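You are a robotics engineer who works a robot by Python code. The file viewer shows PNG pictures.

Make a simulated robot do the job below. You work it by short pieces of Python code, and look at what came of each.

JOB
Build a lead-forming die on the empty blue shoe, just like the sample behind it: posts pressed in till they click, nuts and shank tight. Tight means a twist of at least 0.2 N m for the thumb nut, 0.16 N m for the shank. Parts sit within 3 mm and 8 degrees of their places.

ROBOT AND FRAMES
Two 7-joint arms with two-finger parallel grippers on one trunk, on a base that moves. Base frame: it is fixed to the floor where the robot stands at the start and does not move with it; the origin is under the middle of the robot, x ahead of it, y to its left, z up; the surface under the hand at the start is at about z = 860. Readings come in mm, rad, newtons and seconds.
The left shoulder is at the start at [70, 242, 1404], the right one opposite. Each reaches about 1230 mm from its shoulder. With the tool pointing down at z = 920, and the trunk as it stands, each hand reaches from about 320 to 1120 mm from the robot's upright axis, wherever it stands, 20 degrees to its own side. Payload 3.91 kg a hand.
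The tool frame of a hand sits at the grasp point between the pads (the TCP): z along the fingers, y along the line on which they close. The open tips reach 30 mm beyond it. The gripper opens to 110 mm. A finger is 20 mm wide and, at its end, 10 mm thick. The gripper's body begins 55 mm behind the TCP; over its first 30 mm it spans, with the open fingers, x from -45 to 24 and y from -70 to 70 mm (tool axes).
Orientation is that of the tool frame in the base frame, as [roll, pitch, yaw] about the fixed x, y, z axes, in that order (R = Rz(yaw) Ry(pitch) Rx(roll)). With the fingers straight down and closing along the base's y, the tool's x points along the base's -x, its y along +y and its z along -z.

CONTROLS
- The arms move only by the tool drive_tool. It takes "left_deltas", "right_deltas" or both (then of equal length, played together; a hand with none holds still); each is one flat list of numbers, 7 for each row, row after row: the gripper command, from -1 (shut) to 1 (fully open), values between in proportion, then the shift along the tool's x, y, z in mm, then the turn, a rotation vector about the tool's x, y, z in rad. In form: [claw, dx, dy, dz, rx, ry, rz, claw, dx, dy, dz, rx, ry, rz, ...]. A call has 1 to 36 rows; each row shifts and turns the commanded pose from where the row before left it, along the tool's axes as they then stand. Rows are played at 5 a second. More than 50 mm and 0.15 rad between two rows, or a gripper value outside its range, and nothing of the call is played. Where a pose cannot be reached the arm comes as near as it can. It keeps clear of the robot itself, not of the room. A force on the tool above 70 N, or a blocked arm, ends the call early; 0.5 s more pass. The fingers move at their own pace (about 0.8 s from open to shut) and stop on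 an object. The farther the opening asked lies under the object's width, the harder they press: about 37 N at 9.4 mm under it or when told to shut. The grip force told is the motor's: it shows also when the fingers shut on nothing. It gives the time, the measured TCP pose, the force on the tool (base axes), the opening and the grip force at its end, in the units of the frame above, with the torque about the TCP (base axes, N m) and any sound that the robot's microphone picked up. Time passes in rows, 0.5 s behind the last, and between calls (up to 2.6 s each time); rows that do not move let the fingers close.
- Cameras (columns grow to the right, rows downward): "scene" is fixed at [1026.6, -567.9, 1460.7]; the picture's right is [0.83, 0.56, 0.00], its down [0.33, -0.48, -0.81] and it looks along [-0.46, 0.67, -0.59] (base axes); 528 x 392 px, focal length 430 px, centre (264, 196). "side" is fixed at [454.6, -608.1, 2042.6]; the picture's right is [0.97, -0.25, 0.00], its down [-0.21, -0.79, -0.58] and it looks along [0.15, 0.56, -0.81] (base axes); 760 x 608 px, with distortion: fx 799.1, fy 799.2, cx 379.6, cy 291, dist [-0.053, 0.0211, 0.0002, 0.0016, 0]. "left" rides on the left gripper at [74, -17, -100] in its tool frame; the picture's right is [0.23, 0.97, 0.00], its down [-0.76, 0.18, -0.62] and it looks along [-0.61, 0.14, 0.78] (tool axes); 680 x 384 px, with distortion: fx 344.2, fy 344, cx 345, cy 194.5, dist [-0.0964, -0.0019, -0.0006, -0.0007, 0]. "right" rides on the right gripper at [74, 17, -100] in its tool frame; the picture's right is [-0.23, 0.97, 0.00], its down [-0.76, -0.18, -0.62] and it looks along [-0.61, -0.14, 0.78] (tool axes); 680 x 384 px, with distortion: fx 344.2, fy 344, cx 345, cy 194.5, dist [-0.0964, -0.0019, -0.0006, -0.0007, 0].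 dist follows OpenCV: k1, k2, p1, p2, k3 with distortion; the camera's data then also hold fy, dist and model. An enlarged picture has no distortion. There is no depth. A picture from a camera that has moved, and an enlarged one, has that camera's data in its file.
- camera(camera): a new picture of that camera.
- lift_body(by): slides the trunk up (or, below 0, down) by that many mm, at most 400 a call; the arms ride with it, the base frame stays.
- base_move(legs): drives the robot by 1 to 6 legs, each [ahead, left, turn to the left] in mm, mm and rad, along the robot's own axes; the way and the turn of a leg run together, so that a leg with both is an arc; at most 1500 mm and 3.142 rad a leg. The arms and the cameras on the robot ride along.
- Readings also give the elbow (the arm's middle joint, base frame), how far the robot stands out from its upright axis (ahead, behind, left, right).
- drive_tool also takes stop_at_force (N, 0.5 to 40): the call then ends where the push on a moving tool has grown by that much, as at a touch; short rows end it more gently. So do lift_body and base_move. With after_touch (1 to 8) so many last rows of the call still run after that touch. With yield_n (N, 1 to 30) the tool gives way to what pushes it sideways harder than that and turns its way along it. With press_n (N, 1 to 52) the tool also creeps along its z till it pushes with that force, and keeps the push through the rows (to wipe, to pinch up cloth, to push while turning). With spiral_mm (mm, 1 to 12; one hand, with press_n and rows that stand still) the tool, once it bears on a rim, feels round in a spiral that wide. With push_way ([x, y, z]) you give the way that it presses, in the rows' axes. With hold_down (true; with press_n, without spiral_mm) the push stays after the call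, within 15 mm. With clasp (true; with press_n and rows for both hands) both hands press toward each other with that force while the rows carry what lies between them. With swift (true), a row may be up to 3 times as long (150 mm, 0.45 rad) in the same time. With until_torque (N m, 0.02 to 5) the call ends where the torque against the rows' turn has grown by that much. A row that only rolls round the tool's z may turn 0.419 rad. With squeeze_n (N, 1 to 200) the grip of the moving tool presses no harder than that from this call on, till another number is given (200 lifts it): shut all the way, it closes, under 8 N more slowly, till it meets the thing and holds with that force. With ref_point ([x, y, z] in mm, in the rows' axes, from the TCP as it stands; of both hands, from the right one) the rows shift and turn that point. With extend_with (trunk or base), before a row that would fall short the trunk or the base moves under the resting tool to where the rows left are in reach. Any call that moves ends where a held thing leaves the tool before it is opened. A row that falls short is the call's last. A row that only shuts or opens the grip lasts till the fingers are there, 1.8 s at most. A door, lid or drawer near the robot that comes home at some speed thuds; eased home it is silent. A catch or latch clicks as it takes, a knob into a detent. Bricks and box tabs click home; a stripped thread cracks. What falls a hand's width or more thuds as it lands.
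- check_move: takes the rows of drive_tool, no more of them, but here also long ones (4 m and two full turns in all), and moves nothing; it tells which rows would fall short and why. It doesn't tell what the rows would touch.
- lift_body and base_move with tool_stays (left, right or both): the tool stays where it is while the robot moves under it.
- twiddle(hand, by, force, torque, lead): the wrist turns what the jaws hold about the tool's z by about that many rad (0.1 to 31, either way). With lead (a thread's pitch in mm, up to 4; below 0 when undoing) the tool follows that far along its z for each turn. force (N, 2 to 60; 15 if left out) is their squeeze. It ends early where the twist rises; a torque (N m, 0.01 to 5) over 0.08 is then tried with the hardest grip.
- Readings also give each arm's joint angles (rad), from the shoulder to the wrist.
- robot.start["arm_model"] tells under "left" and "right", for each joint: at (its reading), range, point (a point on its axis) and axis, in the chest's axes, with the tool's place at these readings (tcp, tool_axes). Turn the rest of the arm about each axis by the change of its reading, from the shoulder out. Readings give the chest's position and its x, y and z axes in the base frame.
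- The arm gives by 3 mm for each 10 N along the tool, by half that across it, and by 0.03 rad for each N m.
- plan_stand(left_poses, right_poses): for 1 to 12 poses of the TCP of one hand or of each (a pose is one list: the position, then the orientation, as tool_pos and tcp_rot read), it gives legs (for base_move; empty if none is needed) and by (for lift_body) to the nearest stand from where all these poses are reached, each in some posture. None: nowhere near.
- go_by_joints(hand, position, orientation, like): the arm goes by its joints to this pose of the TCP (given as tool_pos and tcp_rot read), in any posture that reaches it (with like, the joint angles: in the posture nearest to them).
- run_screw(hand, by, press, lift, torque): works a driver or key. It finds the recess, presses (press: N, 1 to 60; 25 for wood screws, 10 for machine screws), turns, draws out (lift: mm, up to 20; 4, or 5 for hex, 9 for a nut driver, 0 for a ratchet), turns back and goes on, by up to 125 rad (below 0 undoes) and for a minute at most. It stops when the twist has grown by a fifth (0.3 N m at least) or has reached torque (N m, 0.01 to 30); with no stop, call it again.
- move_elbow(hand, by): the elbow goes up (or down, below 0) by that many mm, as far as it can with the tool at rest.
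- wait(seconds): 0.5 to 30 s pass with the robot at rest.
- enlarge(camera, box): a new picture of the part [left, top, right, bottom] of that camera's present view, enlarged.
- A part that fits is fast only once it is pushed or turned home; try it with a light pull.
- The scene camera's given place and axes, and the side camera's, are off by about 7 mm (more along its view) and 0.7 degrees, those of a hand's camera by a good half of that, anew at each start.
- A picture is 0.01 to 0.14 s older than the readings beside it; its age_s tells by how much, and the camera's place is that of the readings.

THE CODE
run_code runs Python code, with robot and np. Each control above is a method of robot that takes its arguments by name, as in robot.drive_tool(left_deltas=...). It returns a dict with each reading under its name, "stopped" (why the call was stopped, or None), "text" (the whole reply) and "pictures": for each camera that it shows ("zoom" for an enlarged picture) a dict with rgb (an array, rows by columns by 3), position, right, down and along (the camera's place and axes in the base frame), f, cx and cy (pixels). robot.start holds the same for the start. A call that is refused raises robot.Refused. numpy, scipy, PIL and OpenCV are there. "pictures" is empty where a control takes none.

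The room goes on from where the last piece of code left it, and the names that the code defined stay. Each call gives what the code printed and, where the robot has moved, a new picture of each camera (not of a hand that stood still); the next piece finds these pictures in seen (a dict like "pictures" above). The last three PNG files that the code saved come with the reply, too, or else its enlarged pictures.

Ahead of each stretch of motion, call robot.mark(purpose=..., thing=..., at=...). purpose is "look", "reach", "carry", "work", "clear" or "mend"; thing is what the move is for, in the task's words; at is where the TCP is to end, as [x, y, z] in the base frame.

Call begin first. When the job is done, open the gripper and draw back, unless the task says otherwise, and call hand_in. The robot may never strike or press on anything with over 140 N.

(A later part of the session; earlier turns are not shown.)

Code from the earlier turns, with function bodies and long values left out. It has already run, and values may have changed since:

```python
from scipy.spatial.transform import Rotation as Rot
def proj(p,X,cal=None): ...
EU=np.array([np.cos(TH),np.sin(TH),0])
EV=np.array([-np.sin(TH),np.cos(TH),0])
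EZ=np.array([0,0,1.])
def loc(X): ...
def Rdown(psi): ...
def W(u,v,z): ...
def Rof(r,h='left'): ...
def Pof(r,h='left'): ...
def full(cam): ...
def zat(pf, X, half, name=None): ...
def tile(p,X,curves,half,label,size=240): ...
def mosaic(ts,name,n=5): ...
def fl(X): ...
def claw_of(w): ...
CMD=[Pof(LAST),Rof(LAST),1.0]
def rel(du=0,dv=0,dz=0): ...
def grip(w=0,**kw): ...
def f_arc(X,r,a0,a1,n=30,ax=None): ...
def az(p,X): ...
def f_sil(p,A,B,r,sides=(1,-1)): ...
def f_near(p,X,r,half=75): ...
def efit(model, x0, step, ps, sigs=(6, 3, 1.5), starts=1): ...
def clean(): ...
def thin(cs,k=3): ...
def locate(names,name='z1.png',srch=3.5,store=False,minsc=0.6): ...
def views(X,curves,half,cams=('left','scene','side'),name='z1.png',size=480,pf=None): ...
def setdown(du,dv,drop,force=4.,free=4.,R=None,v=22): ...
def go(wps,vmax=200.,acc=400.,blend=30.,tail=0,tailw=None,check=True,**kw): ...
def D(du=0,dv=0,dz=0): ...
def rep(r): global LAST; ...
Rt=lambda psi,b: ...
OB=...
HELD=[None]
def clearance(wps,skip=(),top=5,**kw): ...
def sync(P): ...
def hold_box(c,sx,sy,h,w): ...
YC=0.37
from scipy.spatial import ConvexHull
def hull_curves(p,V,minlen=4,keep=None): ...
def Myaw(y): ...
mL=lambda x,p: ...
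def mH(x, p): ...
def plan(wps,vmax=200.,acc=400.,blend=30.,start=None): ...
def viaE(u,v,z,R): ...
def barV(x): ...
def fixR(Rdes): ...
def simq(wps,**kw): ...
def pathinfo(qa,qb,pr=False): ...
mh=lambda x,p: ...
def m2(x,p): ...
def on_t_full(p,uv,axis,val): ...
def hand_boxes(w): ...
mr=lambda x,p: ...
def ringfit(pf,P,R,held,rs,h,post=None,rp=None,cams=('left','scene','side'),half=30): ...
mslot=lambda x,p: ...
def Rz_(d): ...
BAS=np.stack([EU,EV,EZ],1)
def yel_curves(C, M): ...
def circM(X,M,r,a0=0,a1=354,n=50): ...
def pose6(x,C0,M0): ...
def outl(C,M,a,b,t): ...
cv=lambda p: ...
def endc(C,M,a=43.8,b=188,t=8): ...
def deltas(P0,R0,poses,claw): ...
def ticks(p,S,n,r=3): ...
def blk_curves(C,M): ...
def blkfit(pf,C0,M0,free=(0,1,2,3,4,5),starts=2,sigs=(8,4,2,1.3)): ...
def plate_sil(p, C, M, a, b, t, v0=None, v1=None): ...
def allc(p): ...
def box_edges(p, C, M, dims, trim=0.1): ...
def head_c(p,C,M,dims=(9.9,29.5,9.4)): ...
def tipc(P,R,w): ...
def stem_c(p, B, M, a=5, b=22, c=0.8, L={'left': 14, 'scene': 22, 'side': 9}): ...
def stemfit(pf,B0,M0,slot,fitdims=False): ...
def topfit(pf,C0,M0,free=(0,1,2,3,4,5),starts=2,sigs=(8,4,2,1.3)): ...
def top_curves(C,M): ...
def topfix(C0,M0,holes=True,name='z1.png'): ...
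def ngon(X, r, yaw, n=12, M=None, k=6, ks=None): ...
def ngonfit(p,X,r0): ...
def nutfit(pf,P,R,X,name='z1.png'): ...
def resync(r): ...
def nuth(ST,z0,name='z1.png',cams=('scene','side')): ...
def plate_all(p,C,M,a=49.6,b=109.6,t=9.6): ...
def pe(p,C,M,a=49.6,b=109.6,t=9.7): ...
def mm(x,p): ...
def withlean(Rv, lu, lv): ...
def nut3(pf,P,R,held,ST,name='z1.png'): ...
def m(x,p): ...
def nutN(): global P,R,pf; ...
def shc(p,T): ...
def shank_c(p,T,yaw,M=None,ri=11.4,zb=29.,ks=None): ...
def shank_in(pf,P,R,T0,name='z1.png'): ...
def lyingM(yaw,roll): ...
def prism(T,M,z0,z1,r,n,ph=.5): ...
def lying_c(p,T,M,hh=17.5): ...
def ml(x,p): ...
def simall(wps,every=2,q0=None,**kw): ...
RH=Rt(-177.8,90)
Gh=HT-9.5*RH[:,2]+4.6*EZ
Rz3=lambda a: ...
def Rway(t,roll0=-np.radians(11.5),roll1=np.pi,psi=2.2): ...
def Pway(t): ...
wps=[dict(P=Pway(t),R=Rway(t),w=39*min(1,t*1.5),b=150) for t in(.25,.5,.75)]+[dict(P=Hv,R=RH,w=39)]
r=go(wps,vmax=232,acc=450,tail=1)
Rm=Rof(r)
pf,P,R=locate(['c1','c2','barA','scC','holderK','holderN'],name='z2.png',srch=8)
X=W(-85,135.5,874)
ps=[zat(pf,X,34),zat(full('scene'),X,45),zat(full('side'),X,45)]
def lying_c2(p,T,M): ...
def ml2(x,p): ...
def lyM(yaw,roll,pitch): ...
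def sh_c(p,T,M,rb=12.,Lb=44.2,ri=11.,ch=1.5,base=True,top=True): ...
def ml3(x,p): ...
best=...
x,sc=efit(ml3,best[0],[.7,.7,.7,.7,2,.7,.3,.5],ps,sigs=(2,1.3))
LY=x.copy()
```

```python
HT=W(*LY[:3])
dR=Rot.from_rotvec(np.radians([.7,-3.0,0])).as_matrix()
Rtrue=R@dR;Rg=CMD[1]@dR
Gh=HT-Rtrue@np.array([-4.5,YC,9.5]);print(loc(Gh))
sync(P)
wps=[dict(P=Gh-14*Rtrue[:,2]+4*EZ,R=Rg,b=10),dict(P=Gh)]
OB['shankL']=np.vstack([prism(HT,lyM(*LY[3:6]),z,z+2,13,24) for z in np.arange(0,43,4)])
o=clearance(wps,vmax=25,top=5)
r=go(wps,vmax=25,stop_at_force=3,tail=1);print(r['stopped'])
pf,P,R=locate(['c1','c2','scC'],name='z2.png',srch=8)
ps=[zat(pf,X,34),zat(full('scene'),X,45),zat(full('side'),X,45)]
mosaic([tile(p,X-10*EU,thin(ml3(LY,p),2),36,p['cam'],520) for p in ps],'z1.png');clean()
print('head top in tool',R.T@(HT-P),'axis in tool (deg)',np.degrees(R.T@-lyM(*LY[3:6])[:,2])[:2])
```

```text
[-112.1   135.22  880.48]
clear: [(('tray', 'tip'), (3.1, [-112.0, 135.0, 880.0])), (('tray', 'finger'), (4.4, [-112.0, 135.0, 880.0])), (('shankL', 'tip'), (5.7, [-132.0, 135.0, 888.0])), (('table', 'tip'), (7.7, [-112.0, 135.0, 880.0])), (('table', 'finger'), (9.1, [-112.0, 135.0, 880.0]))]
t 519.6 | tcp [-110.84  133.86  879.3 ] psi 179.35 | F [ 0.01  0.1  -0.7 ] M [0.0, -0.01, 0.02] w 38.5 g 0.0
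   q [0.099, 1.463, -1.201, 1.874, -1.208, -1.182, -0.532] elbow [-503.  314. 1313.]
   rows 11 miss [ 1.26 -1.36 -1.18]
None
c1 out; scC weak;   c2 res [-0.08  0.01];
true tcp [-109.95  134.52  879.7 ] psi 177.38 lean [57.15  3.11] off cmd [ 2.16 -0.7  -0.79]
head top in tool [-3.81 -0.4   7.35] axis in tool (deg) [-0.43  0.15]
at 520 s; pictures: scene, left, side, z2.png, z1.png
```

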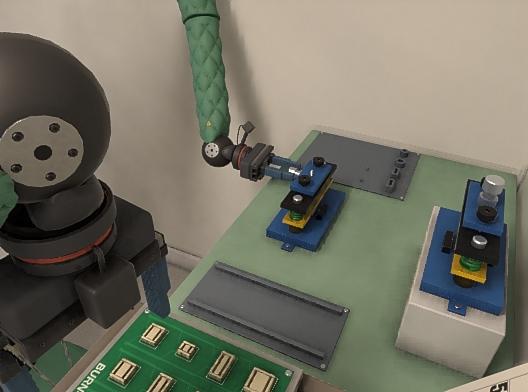

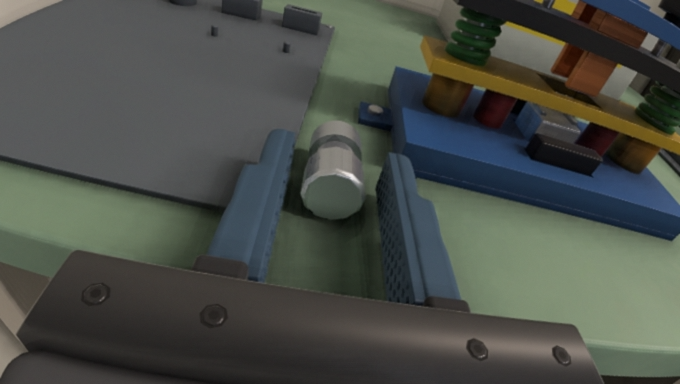

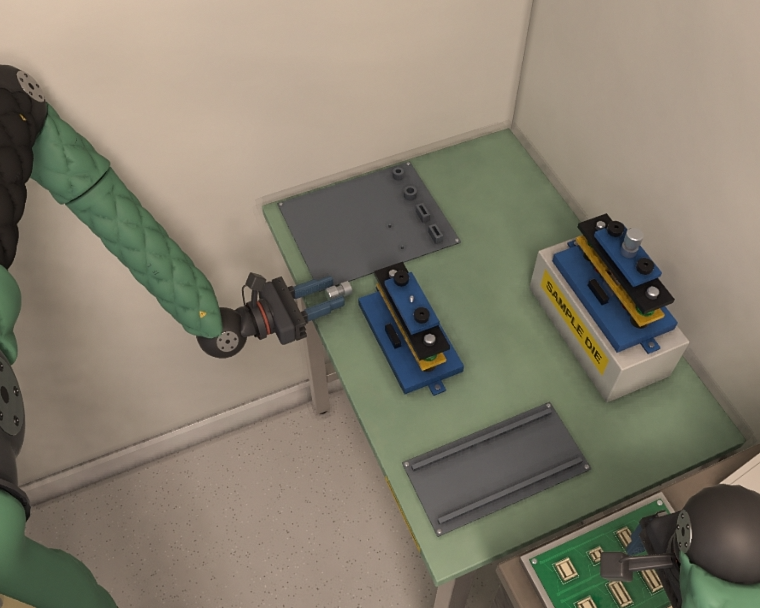

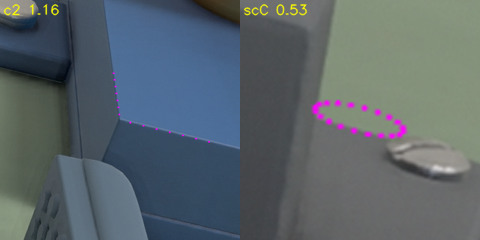

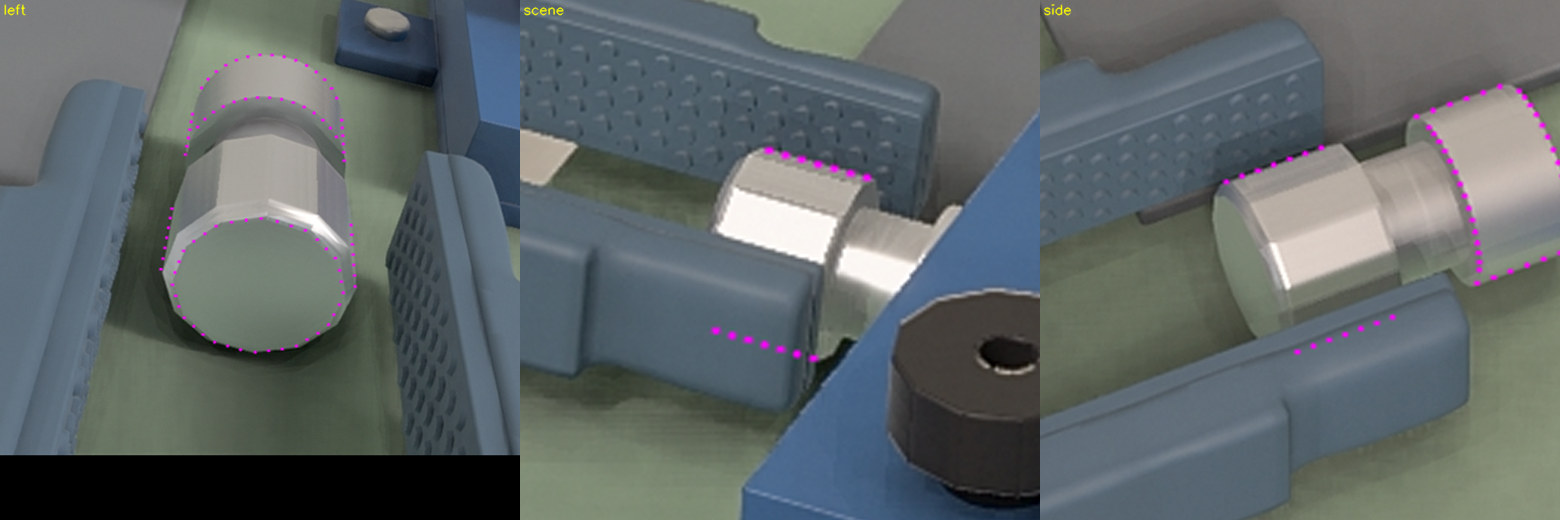

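```python
r=grip(0)
pf,P,R=locate(['c2'],name=None,srch=8)
ps=[zat(pf,X,34),zat(full('scene'),X,45),zat(full('side'),X,45)]
def ml4(x,p):
    T=W(*x[:3]);M=lyM(*x[3:6])
    if p['cam']=='left': return sh_c(p,T,M,12.35,43.9)[2:]
    if p['cam']=='side': return sh_c(p,T,M,12.35,43.9,top=False)[2:]
    return []
x,sc=efit(ml4,[LY[0],LY[1]-.7,LY[2],LY[3],0,LY[5]],[.7,.7,.7,.7,3,.7],[ps[0],ps[2]],sigs=(5,3,1.5),starts=3);print(x,sc)
mosaic([tile(p,X-6*EU,thin(ml4(x,p),2),34,p['cam'],520) for p in ps],'z1.png');clean()
SHH=(R.T@(W(*x[:3])-P),R.T@lyM(*x[3:6]));print('head top in tool',SHH[0],'axis (deg)',np.degrees(-SHH[1][:,2])[:2])
```

```text
t 520.4 | tcp [-112.43  134.09  879.6 ] psi 180.55 | F [ 0.06 -1.02  0.9 ] M [-0.01, 0.01, -0.04] w 24.9 g 36.8
   q [0.099, 1.464, -1.201, 1.874, -1.206, -1.182, -0.532] elbow [-501.  312. 1312.]
  c2 res [-0.08  0.01];
true tcp [-110.52  134.53  880.01] psi 178.91 lean [57.15  3.09] off cmd [ 1.58 -0.69 -0.47]
[-102.6   134.8   875.53    3.29    5.41    3.1 ] 1.06953358503588
head top in tool [-4.11  0.17  8.12] axis (deg) [-0.42 -0.19]
at 520 s; pictures: scene, left, side, z1.png
```

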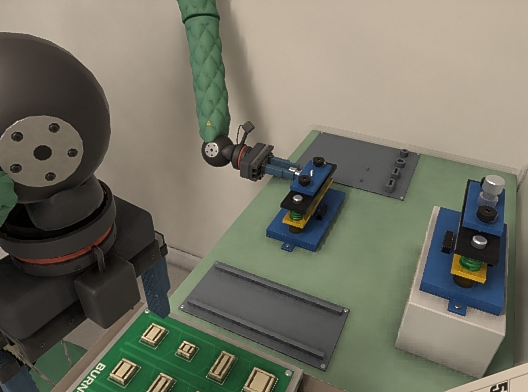

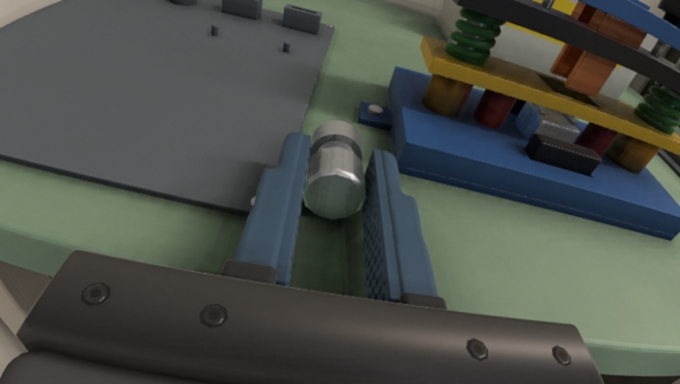

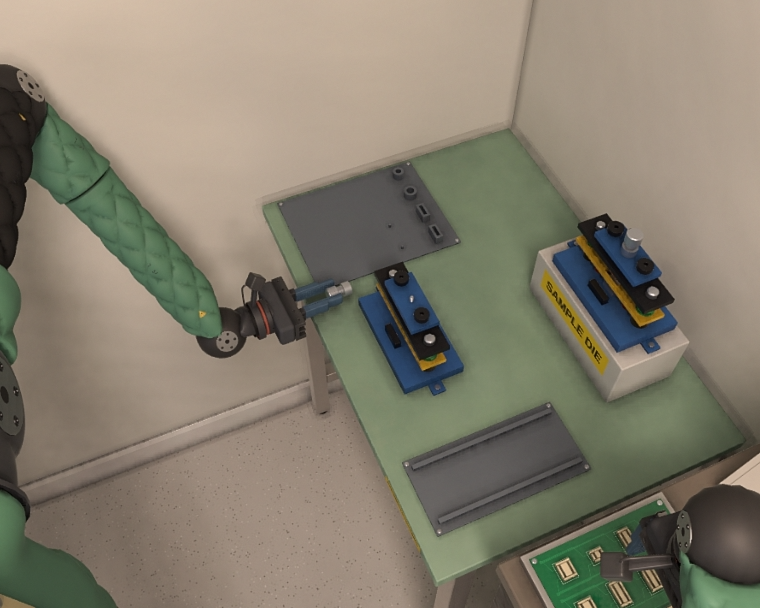

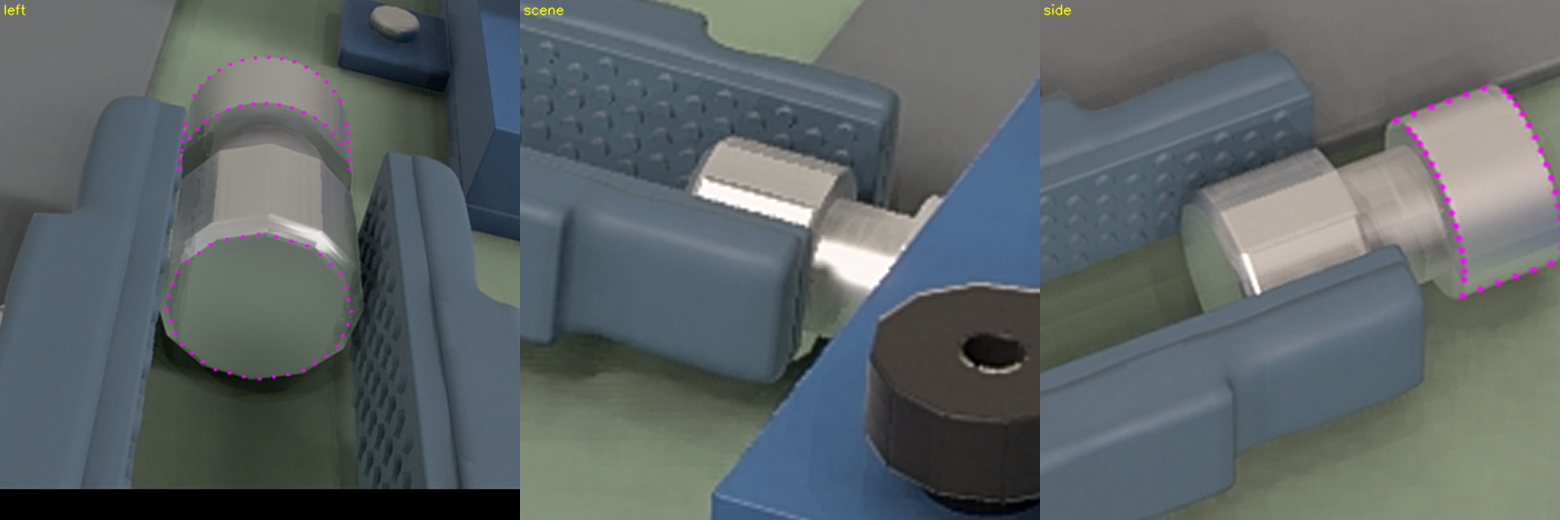

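```python
OB.pop('shankL',None);held=SHH[0].copy();hold_box(held,25,25,44,24.9)
sync(P)
Rend=Rdown(-75.)
def Rback(t): return Rt(3.0,-87.3*(1-t))@Rz3(np.pi+(np.radians(78)-np.pi)*t)
print(np.degrees(Rot.from_matrix(Rback(0)@CMD[1].T).magnitude()),np.degrees(Rot.from_matrix(Rback(1)@Rend.T).magnitude()))
SC=W(-.3,3.2,985.)
T=SC+D(0,0,7+44)-Rend@held;print(loc(T))
wps=[dict(P=rel(1,0,20),R=Rback(.03),b=12),dict(P=W(-78,158,945),R=Rback(.35),b=90),dict(P=W(-38,150,1010),R=Rback(.68),b=90),dict(P=W(-10,85,1058),R=Rback(.93),b=45),dict(P=T+D(-1,14,10),R=Rend,b=12),dict(P=T)]
o=clearance(wps,vmax=205,acc=300,top=8);q=simall(wps,every=2,vmax=205,acc=300)
poses,cl=plan(wps,205,300);d=np.array(deltas(CMD[0],CMD[1],poses,cl)).reshape(-1,7);print(np.linalg.norm(d[:,4:],axis=1).max(),np.linalg.norm(d[:,1:4],axis=1).max())
print(robot.check_move(left_deltas=deltas(CMD[0],CMD[1],poses,cl))['text'])
```

```text
0.31677336312661425 4.300898278365832e-15
[  -1.53    7.12 1044.12]
clear: [(('table', 'held'), (3.6, [-110.0, 135.0, 885.0])), (('tray', 'tip'), (6.7, [-110.0, 135.0, 885.0])), (('tray', 'held'), (6.8, [-110.0, 135.0, 885.0])), (('studC', 'held'), (7.0, [-2.0, 7.0, 1044.0])), (('tray', 'finger'), (8.4, [-110.0, 135.0, 885.0])), (('nutN', 'held'), (9.3, [-2.0, 15.0, 1049.0])), (('table', 'tip'), (11.5, [-110.0, 135.0, 885.0])), (('nutK', 'held'), (12.8, [-2.0, 7.0, 1044.0]))]
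1 [ 0.11  1.49 -1.19  1.9  -1.16 -1.13 -0.51] 0.0 elb [-502.  319. 1327.] wr [-299.  125.  913.]
3 [ 0.13  1.53 -1.17  1.95 -1.04 -1.04 -0.44] 0.0 elb [-503.  322. 1352.] wr [-289.  125.  944.]
5 [ 0.15  1.59 -1.15  1.99 -0.86 -0.88 -0.36] 0.0 elb [-505.  324. 1384.] wr [-272.  130.  986.]
7 [ 0.18  1.65 -1.11  2.01 -0.66 -0.71 -0.31] 0.0 elb [-508.  325. 1414.] wr [-250.  139. 1027.]
9 [ 0.19  1.68 -1.04  2.03 -0.34 -0.58 -0.38] 0.0 elb [-511.  325. 1436.] wr [-224.  143. 1069.]
11 [ 0.14  1.71 -0.91  2.04  0.11 -0.52 -0.57] 0.0 elb [-508.  323. 1453.] wr [-193.  141. 1109.]
13 [ 0.07  1.73 -0.75  2.02  0.59 -0.53 -0.81] 0.0 elb [-501.  320. 1465.] wr [-159.  140. 1147.]
15 [ 0.06  1.71 -0.63  2.    0.99 -0.66 -0.98] 0.0 elb [-497.  321. 1456.] wr [-123.  134. 1181.]
17 [ 0.1   1.62 -0.54  1.98  1.19 -0.91 -1.  ] 0.0 elb [-493.  322. 1417.] wr [ -86.  115. 1211.]
19 [ 0.2   1.5  -0.48  1.95  1.28 -1.2  -0.93] 0.0 elb [-481.  318. 1355.] wr [ -49.   93. 1235.]
21 [ 0.32  1.36 -0.48  1.93  1.29 -1.45 -0.8 ] 0.0 elb [-454.  301. 1290.] wr [ -19.   57. 1246.]
23 [ 0.39  1.27 -0.5   1.92  1.27 -1.57 -0.7 ] 0.0 elb [-431.  284. 1252.] wr [  -4.   23. 1243.]
25 [ 0.4   1.24 -0.52  1.93  1.25 -1.59 -0.67] 0.0 elb [-424.  276. 1237.] wr [  -1.    7. 1234.]
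max step 0.24 rows 26
0.11654285153367598 22.545999450365137
every row is in reach
at 520 s; pictures: scene, side
```

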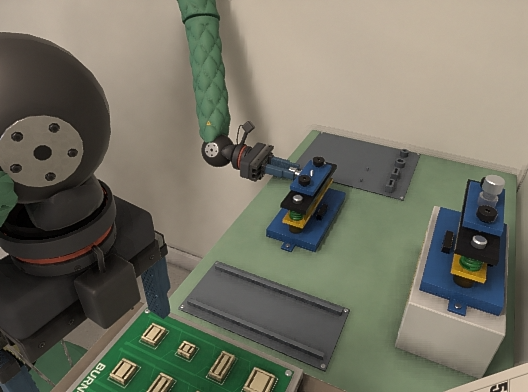

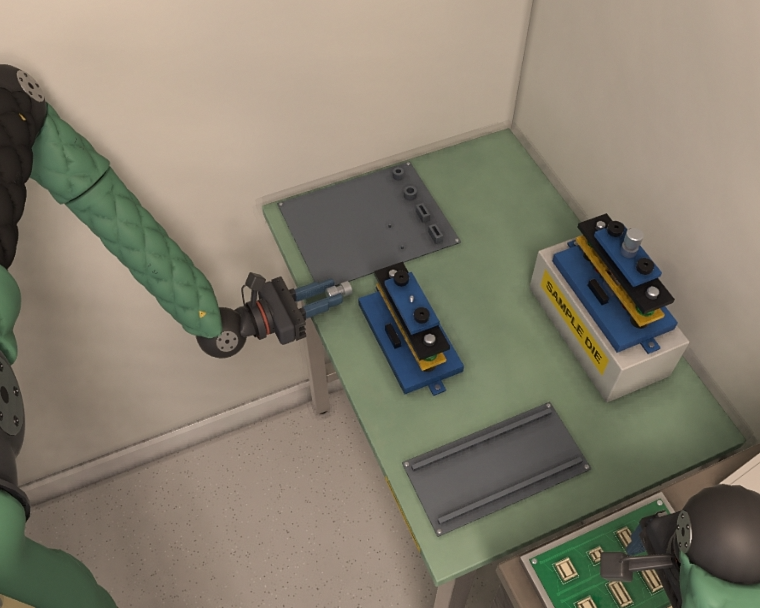

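```python
robot.mark(purpose='carry',thing='shank',at=fl(T-13*EZ))
r=go(wps,vmax=205,acc=300,tail=2);assert not r['stopped']
pf,P,R=locate(['nN','postNt','barA','c2','c3','c1'],name='z2.png',srch=5)
Tt=P+R@held
views(Tt-36*EZ,lambda p:thin([f_near(p,Tt-44*EZ,12.35,85),f_near(p,Tt-29.7*EZ,12.35,85),f_arc(SC,2,0,350,24)]+f_sil(p,SC-1*EZ,SC-11*EZ,3),2),30,pf=pf,size=520);clean()
```

```text
t 526.1 | tcp [  -3.18    6.02 1042.5 ] psi -75.40 | F [-0.54  0.48 -1.1 ] M [0.02, 0.0, 0.01] w 24.9 g 37.3
   q [0.361, 1.255, -0.48, 1.957, 1.25, -1.585, -0.665] elbow [-434.  275. 1245.]
   rows 28 miss [-1.66 -1.11 -1.62]
postNt out; c2 out; c3 out;   nN res [0.16 0.07];  barA res [-0.94 -0.53];  c1 res [0.11 0.14];
true tcp [  -3.63    6.03 1044.16] psi -75.33 lean [0.2  0.06] off cmd [-2.1  -1.09  0.04]
at 526 s; pictures: scene, left, side, z2.png, z1.png
```

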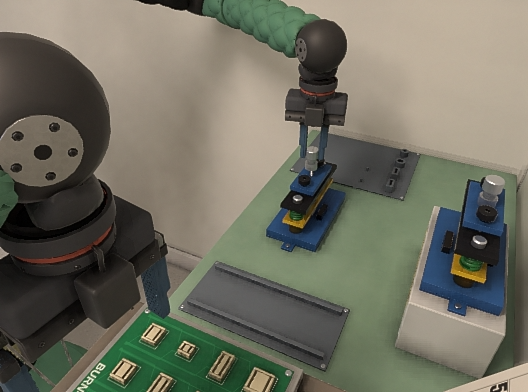

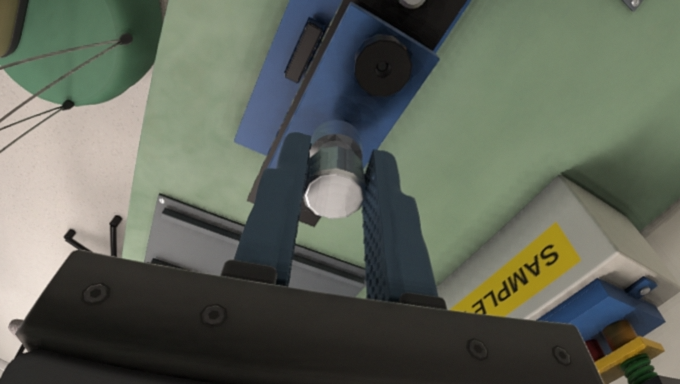

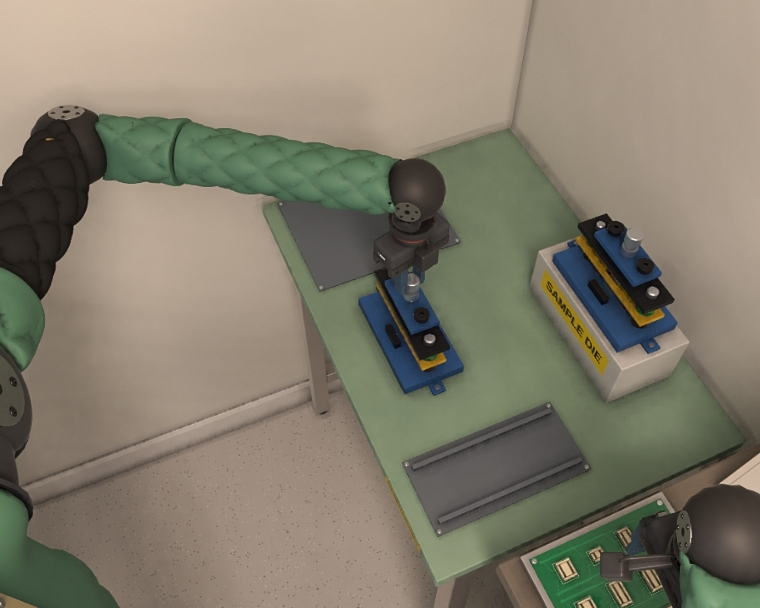

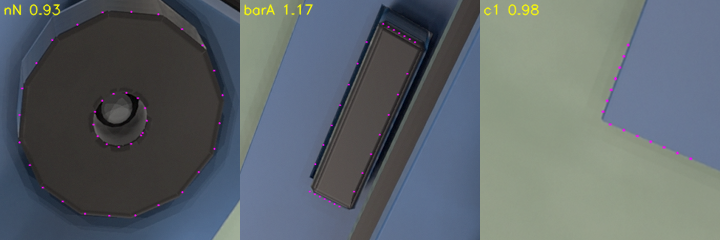

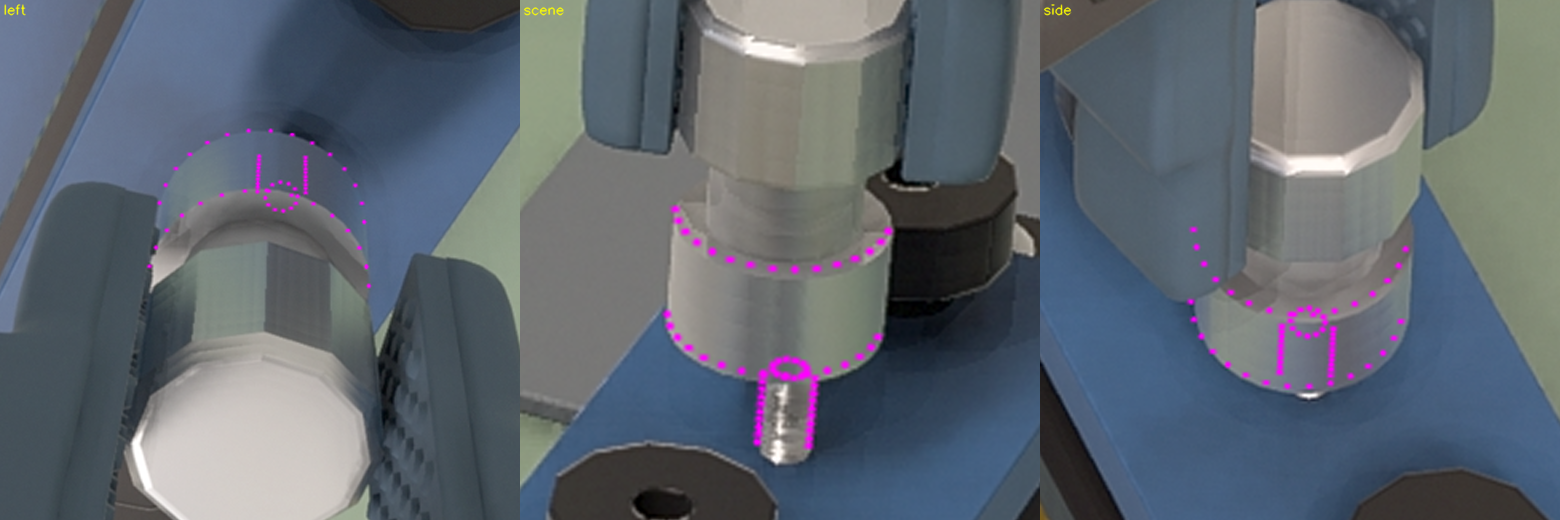

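```python
def shank3(pf,P,R,held,name='z1.png'):
    B0=P+R@held-44*EZ
    ps=[zat(pf,B0+22*EZ,34)]+[zat(full(c),B0+14*EZ,36) for c in('scene','side')]
    def m(x,p):
        B,M=pose6([x[0],x[1],x[2],x[3],x[4],0],B0,BAS);ax=M[:,2];a,d=az(p,B)
        lo,hi={'left':(-65,65),'scene':(-75,75),'side':(-45,70)}[p['cam']]
        o=[circM(B,M,x[5],a+lo,a+hi,30),circM(B+x[6]*ax,M,x[5],a+lo,a+hi,30)]
        if p['cam']=='scene': o+=f_sil(p,B+1*ax,B+13*ax,x[5])
        T=B+44*ax;k0=int(round((a-x[7])/30))
        o+=ngon(T,11.,x[7],M=M,k=6,ks=None if p['cam']=='left' else [k0-1,k0,k0+1])
        return o
    best=None
    for y in(5,15,25):
        x,sc=efit(m,[0,0,0,0,0,12.45,14.3,y],[.4,.4,.4,.5,.5,.2,.3,3],ps,sigs=(4,2,1.3))
        if best is None or sc>best[1]: best=(x,sc)
    x,sc=best;B,M=pose6([*x[:5],0],B0,BAS);print(x,sc,'\nbottom',loc(B),'up lean',np.degrees(BAS.T@M[:,2])[:2],'top in tool',R.T@(B+44*M[:,2]-P))
    mosaic([tile(p,B0+20*EZ,thin(m(x,p),2),34,'',520) for p in ps],name);clean();return B,M,ps
B,M,ps=shank3(pf,P,R,held)
def ms(y,p):
    S=W(y[0],y[1],985);o=[f_near(p,S-11.5*EZ,3,50)]
    return o+(f_sil(p,S-3*EZ,S-11*EZ,3.) if p['cam']=='scene' else [])
y,sc=efit(ms,[-.3,3.2],[.3,.3],ps[1:],sigs=(3,1.5));print('stud',y,sc)
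C,Mp=topfix(W(-.2,3.3,973.45),BAS,holes=False,name='z2.png')
```

```text
[ 0.43 -0.51 -0.64 -0.07 -0.45 12.55 14.01  9.53] 1.117760192874506 
bottom [ -1.97   1.6  991.4 ] up lean [-0.45  0.07] top in tool [-4.57  0.13  8.76]
stud [-0.04  3.14] 1.6417882103268593
[ 0.14 -0.04 -0.08 -0.27] 1.1974905053834015
holes [  0.13  43.26 973.37] [ -0.26 -36.74 973.37] studs [ -0.43  43.83 983.7 ] [ -0.18 -36.17 983.7 ]
at 526 s; pictures: z1.png, z2.png
```

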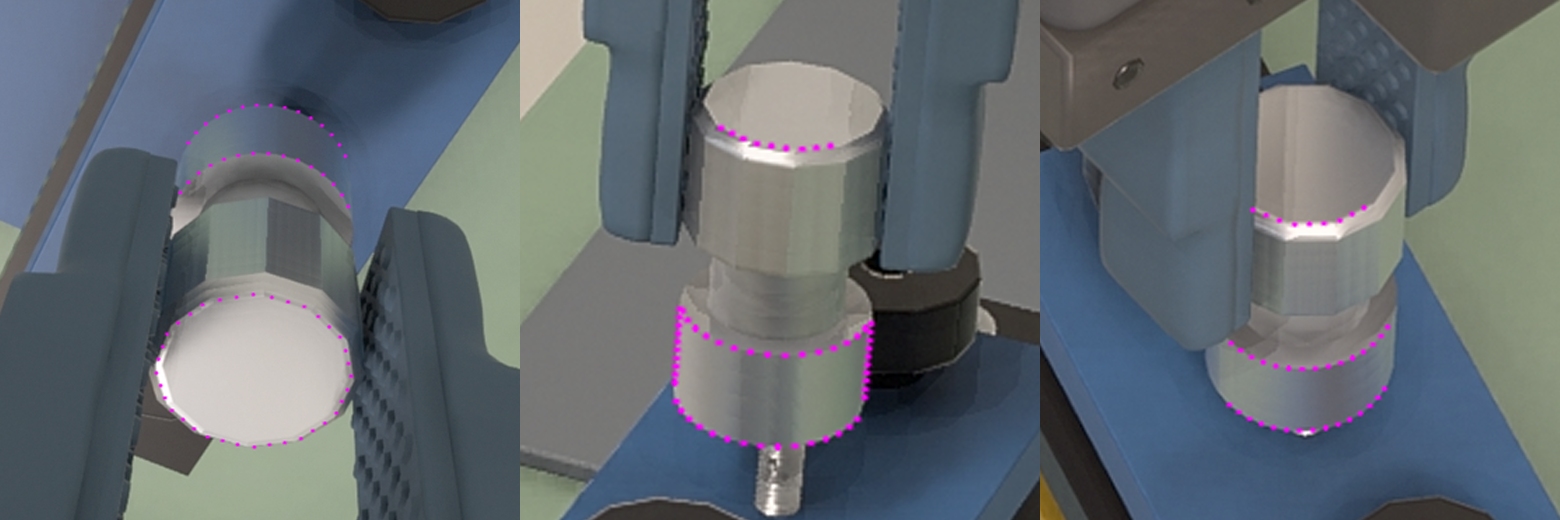

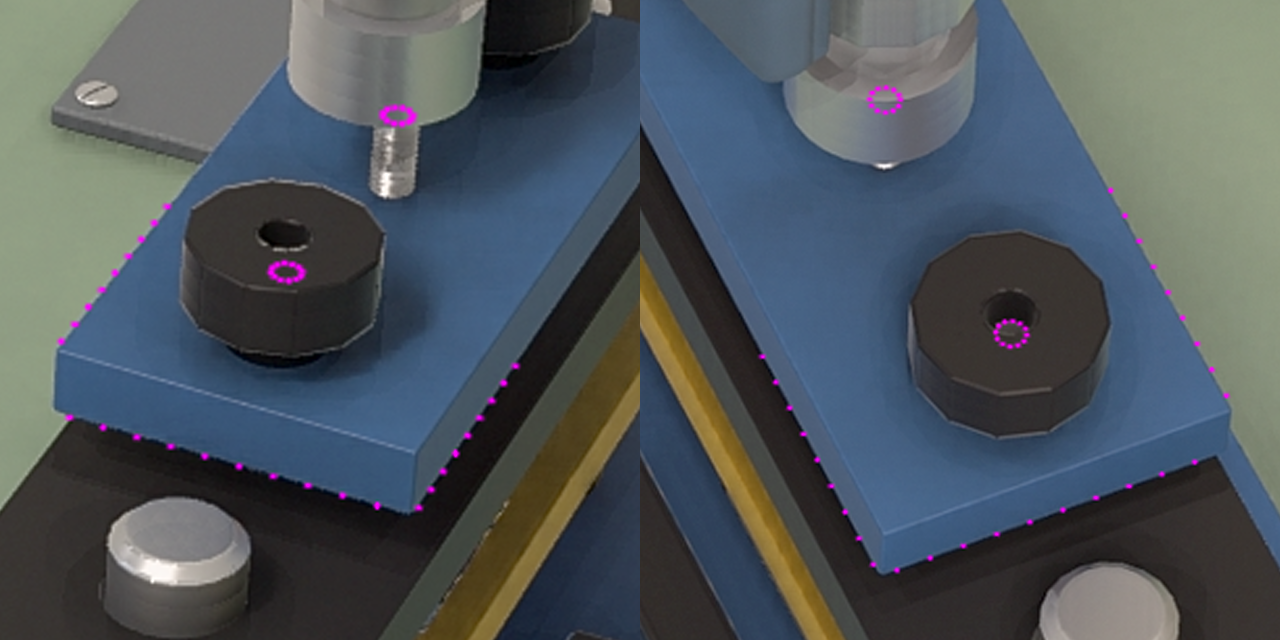

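```python
held=np.array([-4.5,.2,8.7])
z0=Pof(LAST)[2]
r=setdown(1.9,1.55,17.,force=3.5,free=2.5,v=10)
print('travel',z0-Pof(r)[2])
pf,P,R=locate(['nN','barA','c1'],name=None,srch=5)
B,M,ps=shank3(pf,P,R,held)
```

```text
t 528.2 | tcp [  -1.19    7.95 1029.4 ] psi -75.40 | F [1.71 2.79 0.1 ] M [0.02, 0.02, 0.0] w 24.9 g 36.4
   q [0.353, 1.246, -0.489, 1.944, 1.236, -1.567, -0.672] elbow [-434.  274. 1237.]
   >> ["stopped in row 8 (left hand): the force on the tool changed by as much as was asked; the commanded pose now lies on the row's line, as far along as the tool got"]
   rows 8 miss [-1.56 -0.72 -0.  ]
travel 13.099999999999909
  nN res [ 0.08 -0.03];  barA res [-0.57 -0.26];  c1 res [0.22 0.13];
true tcp [  -1.52    7.23 1030.13] psi -75.45 lean [0.17 0.13] off cmd [-1.9  -1.44  0.73]
[-0.11  0.25  0.33  0.   -0.05 12.45 13.9   9.12] 1.1843625582032302 
bottom [ -0.28   3.2  977.75] up lean [-0.05 -0.  ] top in tool [-4.22  0.12  8.37]
at 528 s; pictures: scene, left, side, z1.png
```

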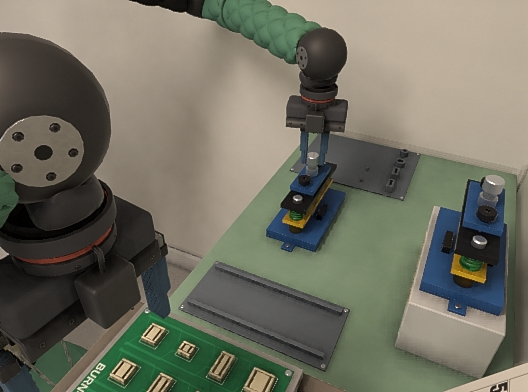

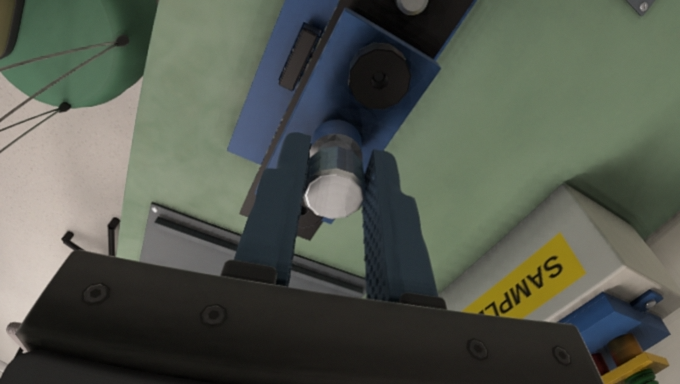

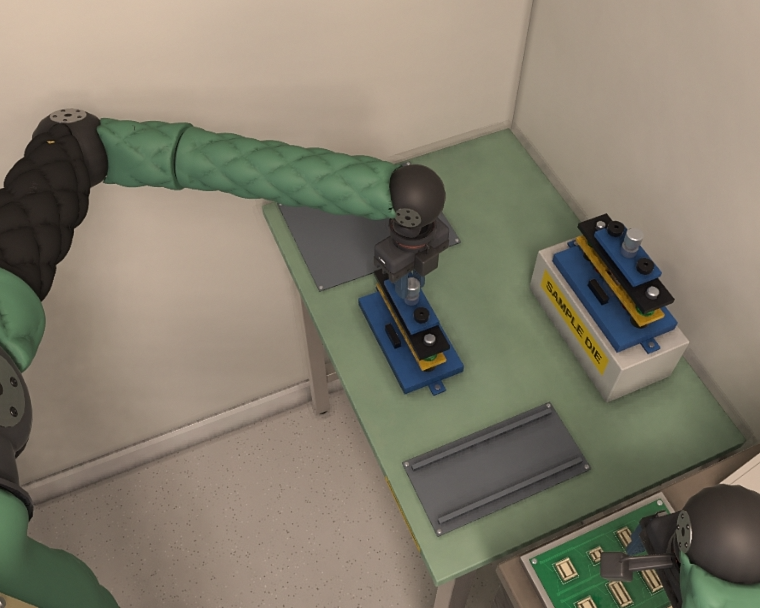

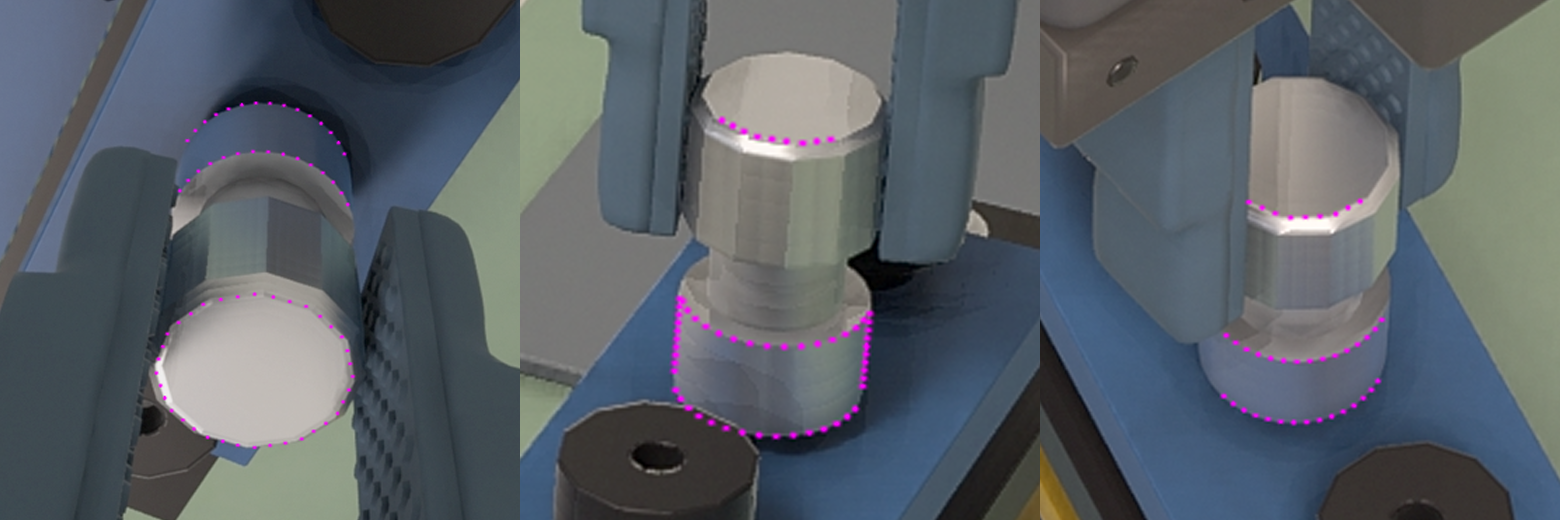

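```python
HELD[0]=None
relax=-(1.7*EU+2.8*EV)*.22
d=np.array([-4.22+.3,.12-YC,0])-R.T@relax;d[2]=-2.;print(d)
c=round(claw_of(35),4)
robot.mark(purpose='work',thing='shank',at=fl(CMD[0]+CMD[1]@d+2*EZ*0-4*EZ))
r=rep(robot.drive_tool(left_deltas=[c,0,0,0,0,0,0, c,*map(float,d/2),0,0,0, c,*map(float,d/2),0,0,0]));CMD[0]=CMD[0]+CMD[1]@d;CMD[2]=c
pf,P,R=locate(['nN','barA','c1'],name=None,srch=5)
B,M,ps=shank3(pf,P,R,R.T@(W(-.2,3.2,1021.7)-P))
```

```text
[-3.42  0.27 -2.  ]
t 529.4 | tcp [  -2.18    5.27 1032.2 ] psi -74.94 | F [-0.04  0.41 -0.5 ] M [-0.02, 0.0, -0.02] w 35.0 g 0.1
   q [0.358, 1.241, -0.489, 1.944, 1.237, -1.576, -0.665] elbow [-433.  275. 1236.]
  nN res [ 0.15 -0.08];  barA res [-0.77 -0.3 ];  c1 res [0.21 0.09];
true tcp [  -1.45    4.8  1032.55] psi -75.11 lean [0.08 0.12] off cmd [-2.96 -0.64  1.15]
[ 0.29 -0.14  0.08 -0.12 -0.16 12.45 13.9   7.81] 1.195238003710798 
bottom [  0.09   3.06 977.78] up lean [-0.16  0.12] top in tool [-1.97  0.92 10.77]
at 529 s; pictures: scene, left, side, z1.png
```

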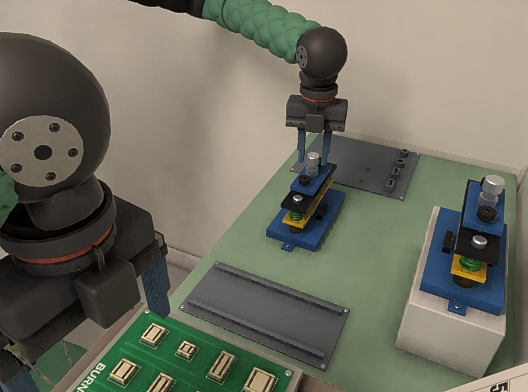

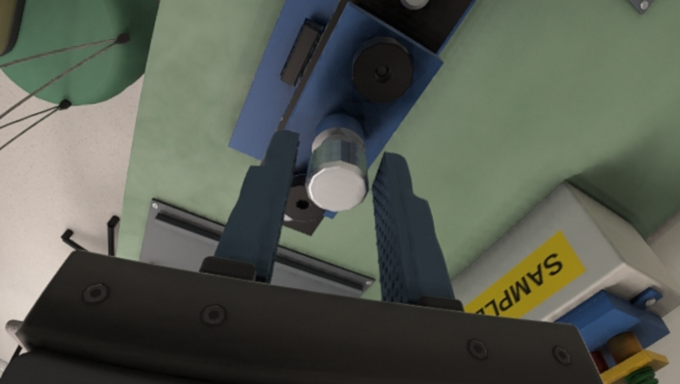

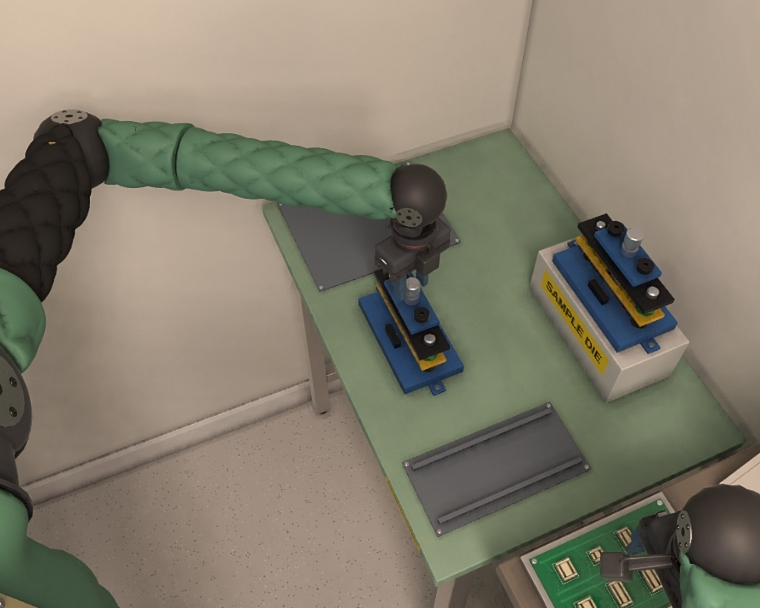

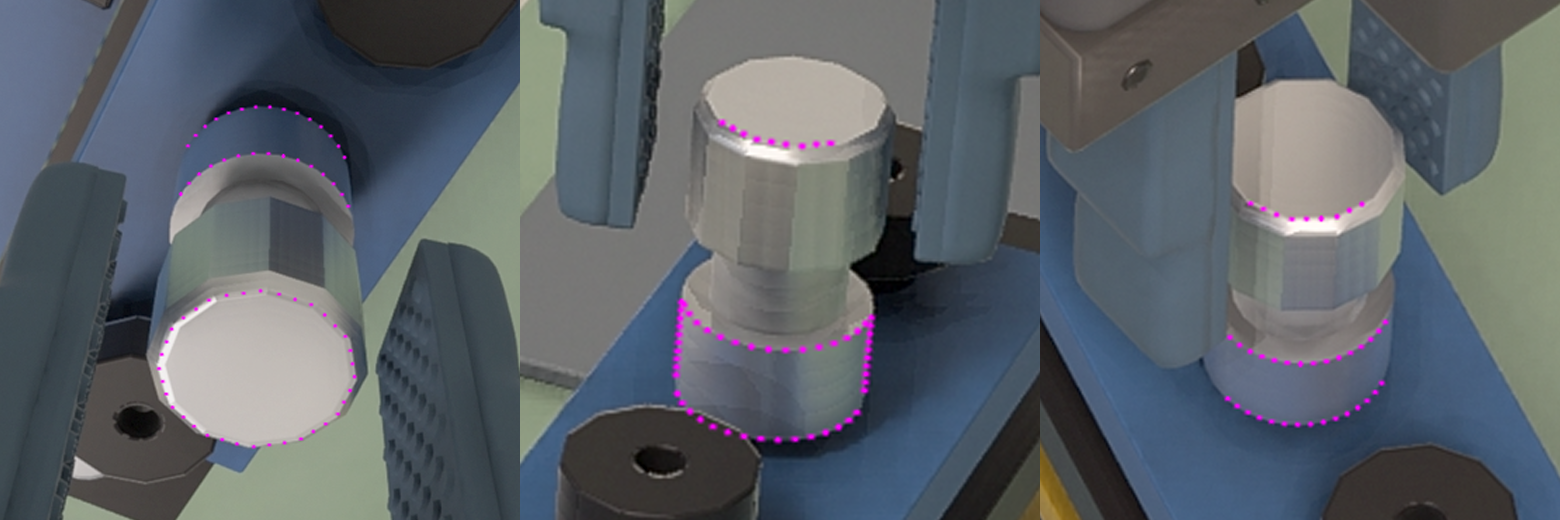

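```python
print(LAST['clock'],loc(Pof(LAST)),LAST['left_width'])
pf,P,R=locate(['nN','barA','c1'],name=None,srch=5)
B,M,ps=shank3(pf,P,R,R.T@(W(-.1,3.2,1021.7)-P))
```

```text
529.4 [  -2.18    5.27 1032.2 ] 35.0
  nN res [ 0.15 -0.08];  barA res [-0.77 -0.3 ];  c1 res [0.21 0.09];
true tcp [  -1.45    4.8  1032.55] psi -75.11 lean [0.08 0.12] off cmd [-2.96 -0.64  1.15]
[ 0.2  -0.15  0.07 -0.13 -0.16 12.46 13.92 37.78] 1.192975538440271 
bottom [  0.1    3.05 977.77] up lean [-0.16  0.13] top in tool [-1.97  0.93 10.77]
at 529 s; pictures: z1.png
```

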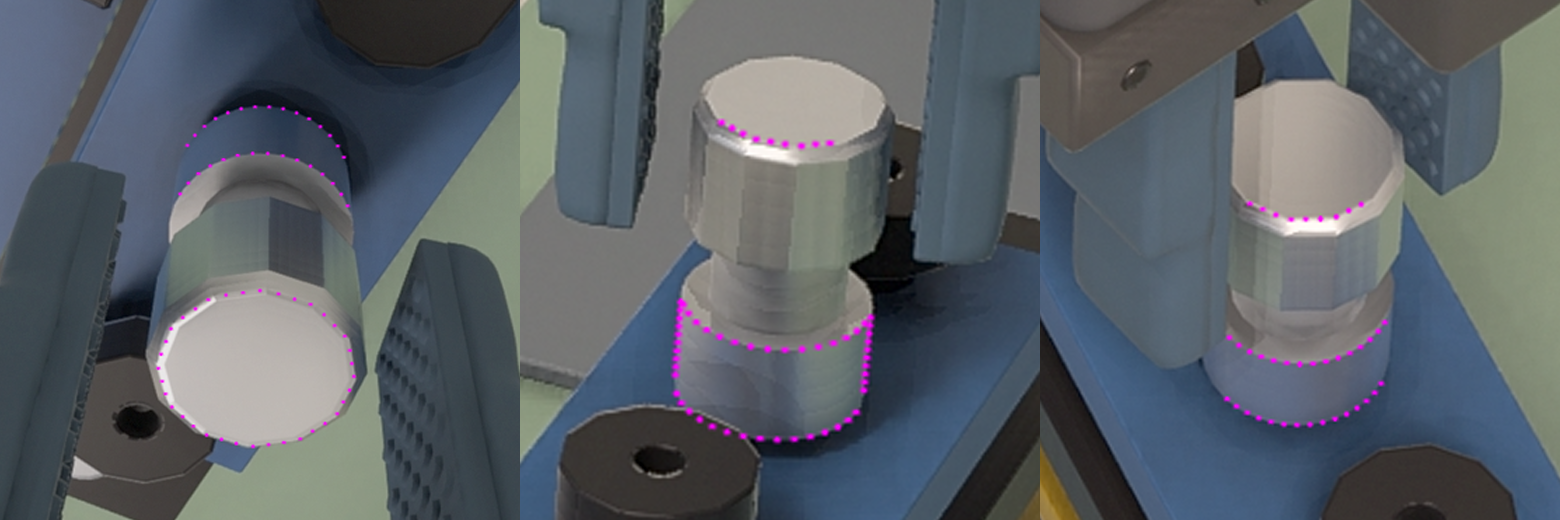

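```python
d=np.array([-1.5,.5,0.])
robot.mark(purpose='work',thing='shank',at=fl(P+R@d-4.3*EZ))
r=rep(robot.drive_tool(left_deltas=[CMD[2],*map(float,d),0,0,0]));CMD[0]=CMD[0]+CMD[1]@d
r=robot.twiddle(hand='left',by=31.,lead=1.0,force=20,torque=0.25);rep(r);print(r['stopped'])
def shankh(z0,name='z1.png'):
    B0=W(-.1,3.2,z0);ps=[zat(full(c),B0+18*EZ,36) for c in('scene','side')]
    def m(x,p):
        B=B0+D(*x);a,d=az(p,B);lo,hi=(-20,75) if p['cam']=='scene' else (-50,60)
        return [circM(B,BAS,12.5,a+lo,a+hi,30),circM(B+14*EZ,BAS,12.5,a-60,a+60,30)]+(f_sil(p,B+1*EZ,B+13*EZ,12.5) if p['cam']=='scene' else [])
    best=None
    for dz in(-1.5,0,1.5):
        x,sc=efit(m,[0,0,dz],[.3,.3,.5],ps,sigs=(3,1.5))
        if best is None or sc>best[1]: best=(x,sc)
    x,sc=best;print('shank bottom',loc(B0+D(*x)),sc)
    mosaic([tile(p,B0+18*EZ,thin(m(x,p),2),34,'',560) for p in ps],name);clean()
shankh(974.5)
```

```text
t 529.8 | tcp [   0.21    2.91 1033.  ] psi -74.94 | F [-0.08 -0.59 -0.1 ] M [-0.01, 0.01, 0.0] w 35.0 g 0.0
   q [0.363, 1.236, -0.49, 1.943, 1.234, -1.581, -0.665] elbow [-431.  274. 1234.]
t 597.9 | tcp [   0.6     3.46 1029.5 ] psi 174.59 | F [-0.37 -0.45  0.  ] M [-0.01, 0.01, 0.01] w 39.0 g 0.1
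   q [0.499, 1.302, -0.682, 1.941, 1.288, -1.491, -2.569] elbow [-425.  280. 1271.]
   >> ['fingers rolled: 20.769', 'strokes: 8']
None
shank bottom [  0.02   3.22 974.46] 0.8265441165270564
at 598 s; pictures: scene, left, side, z1.png
```

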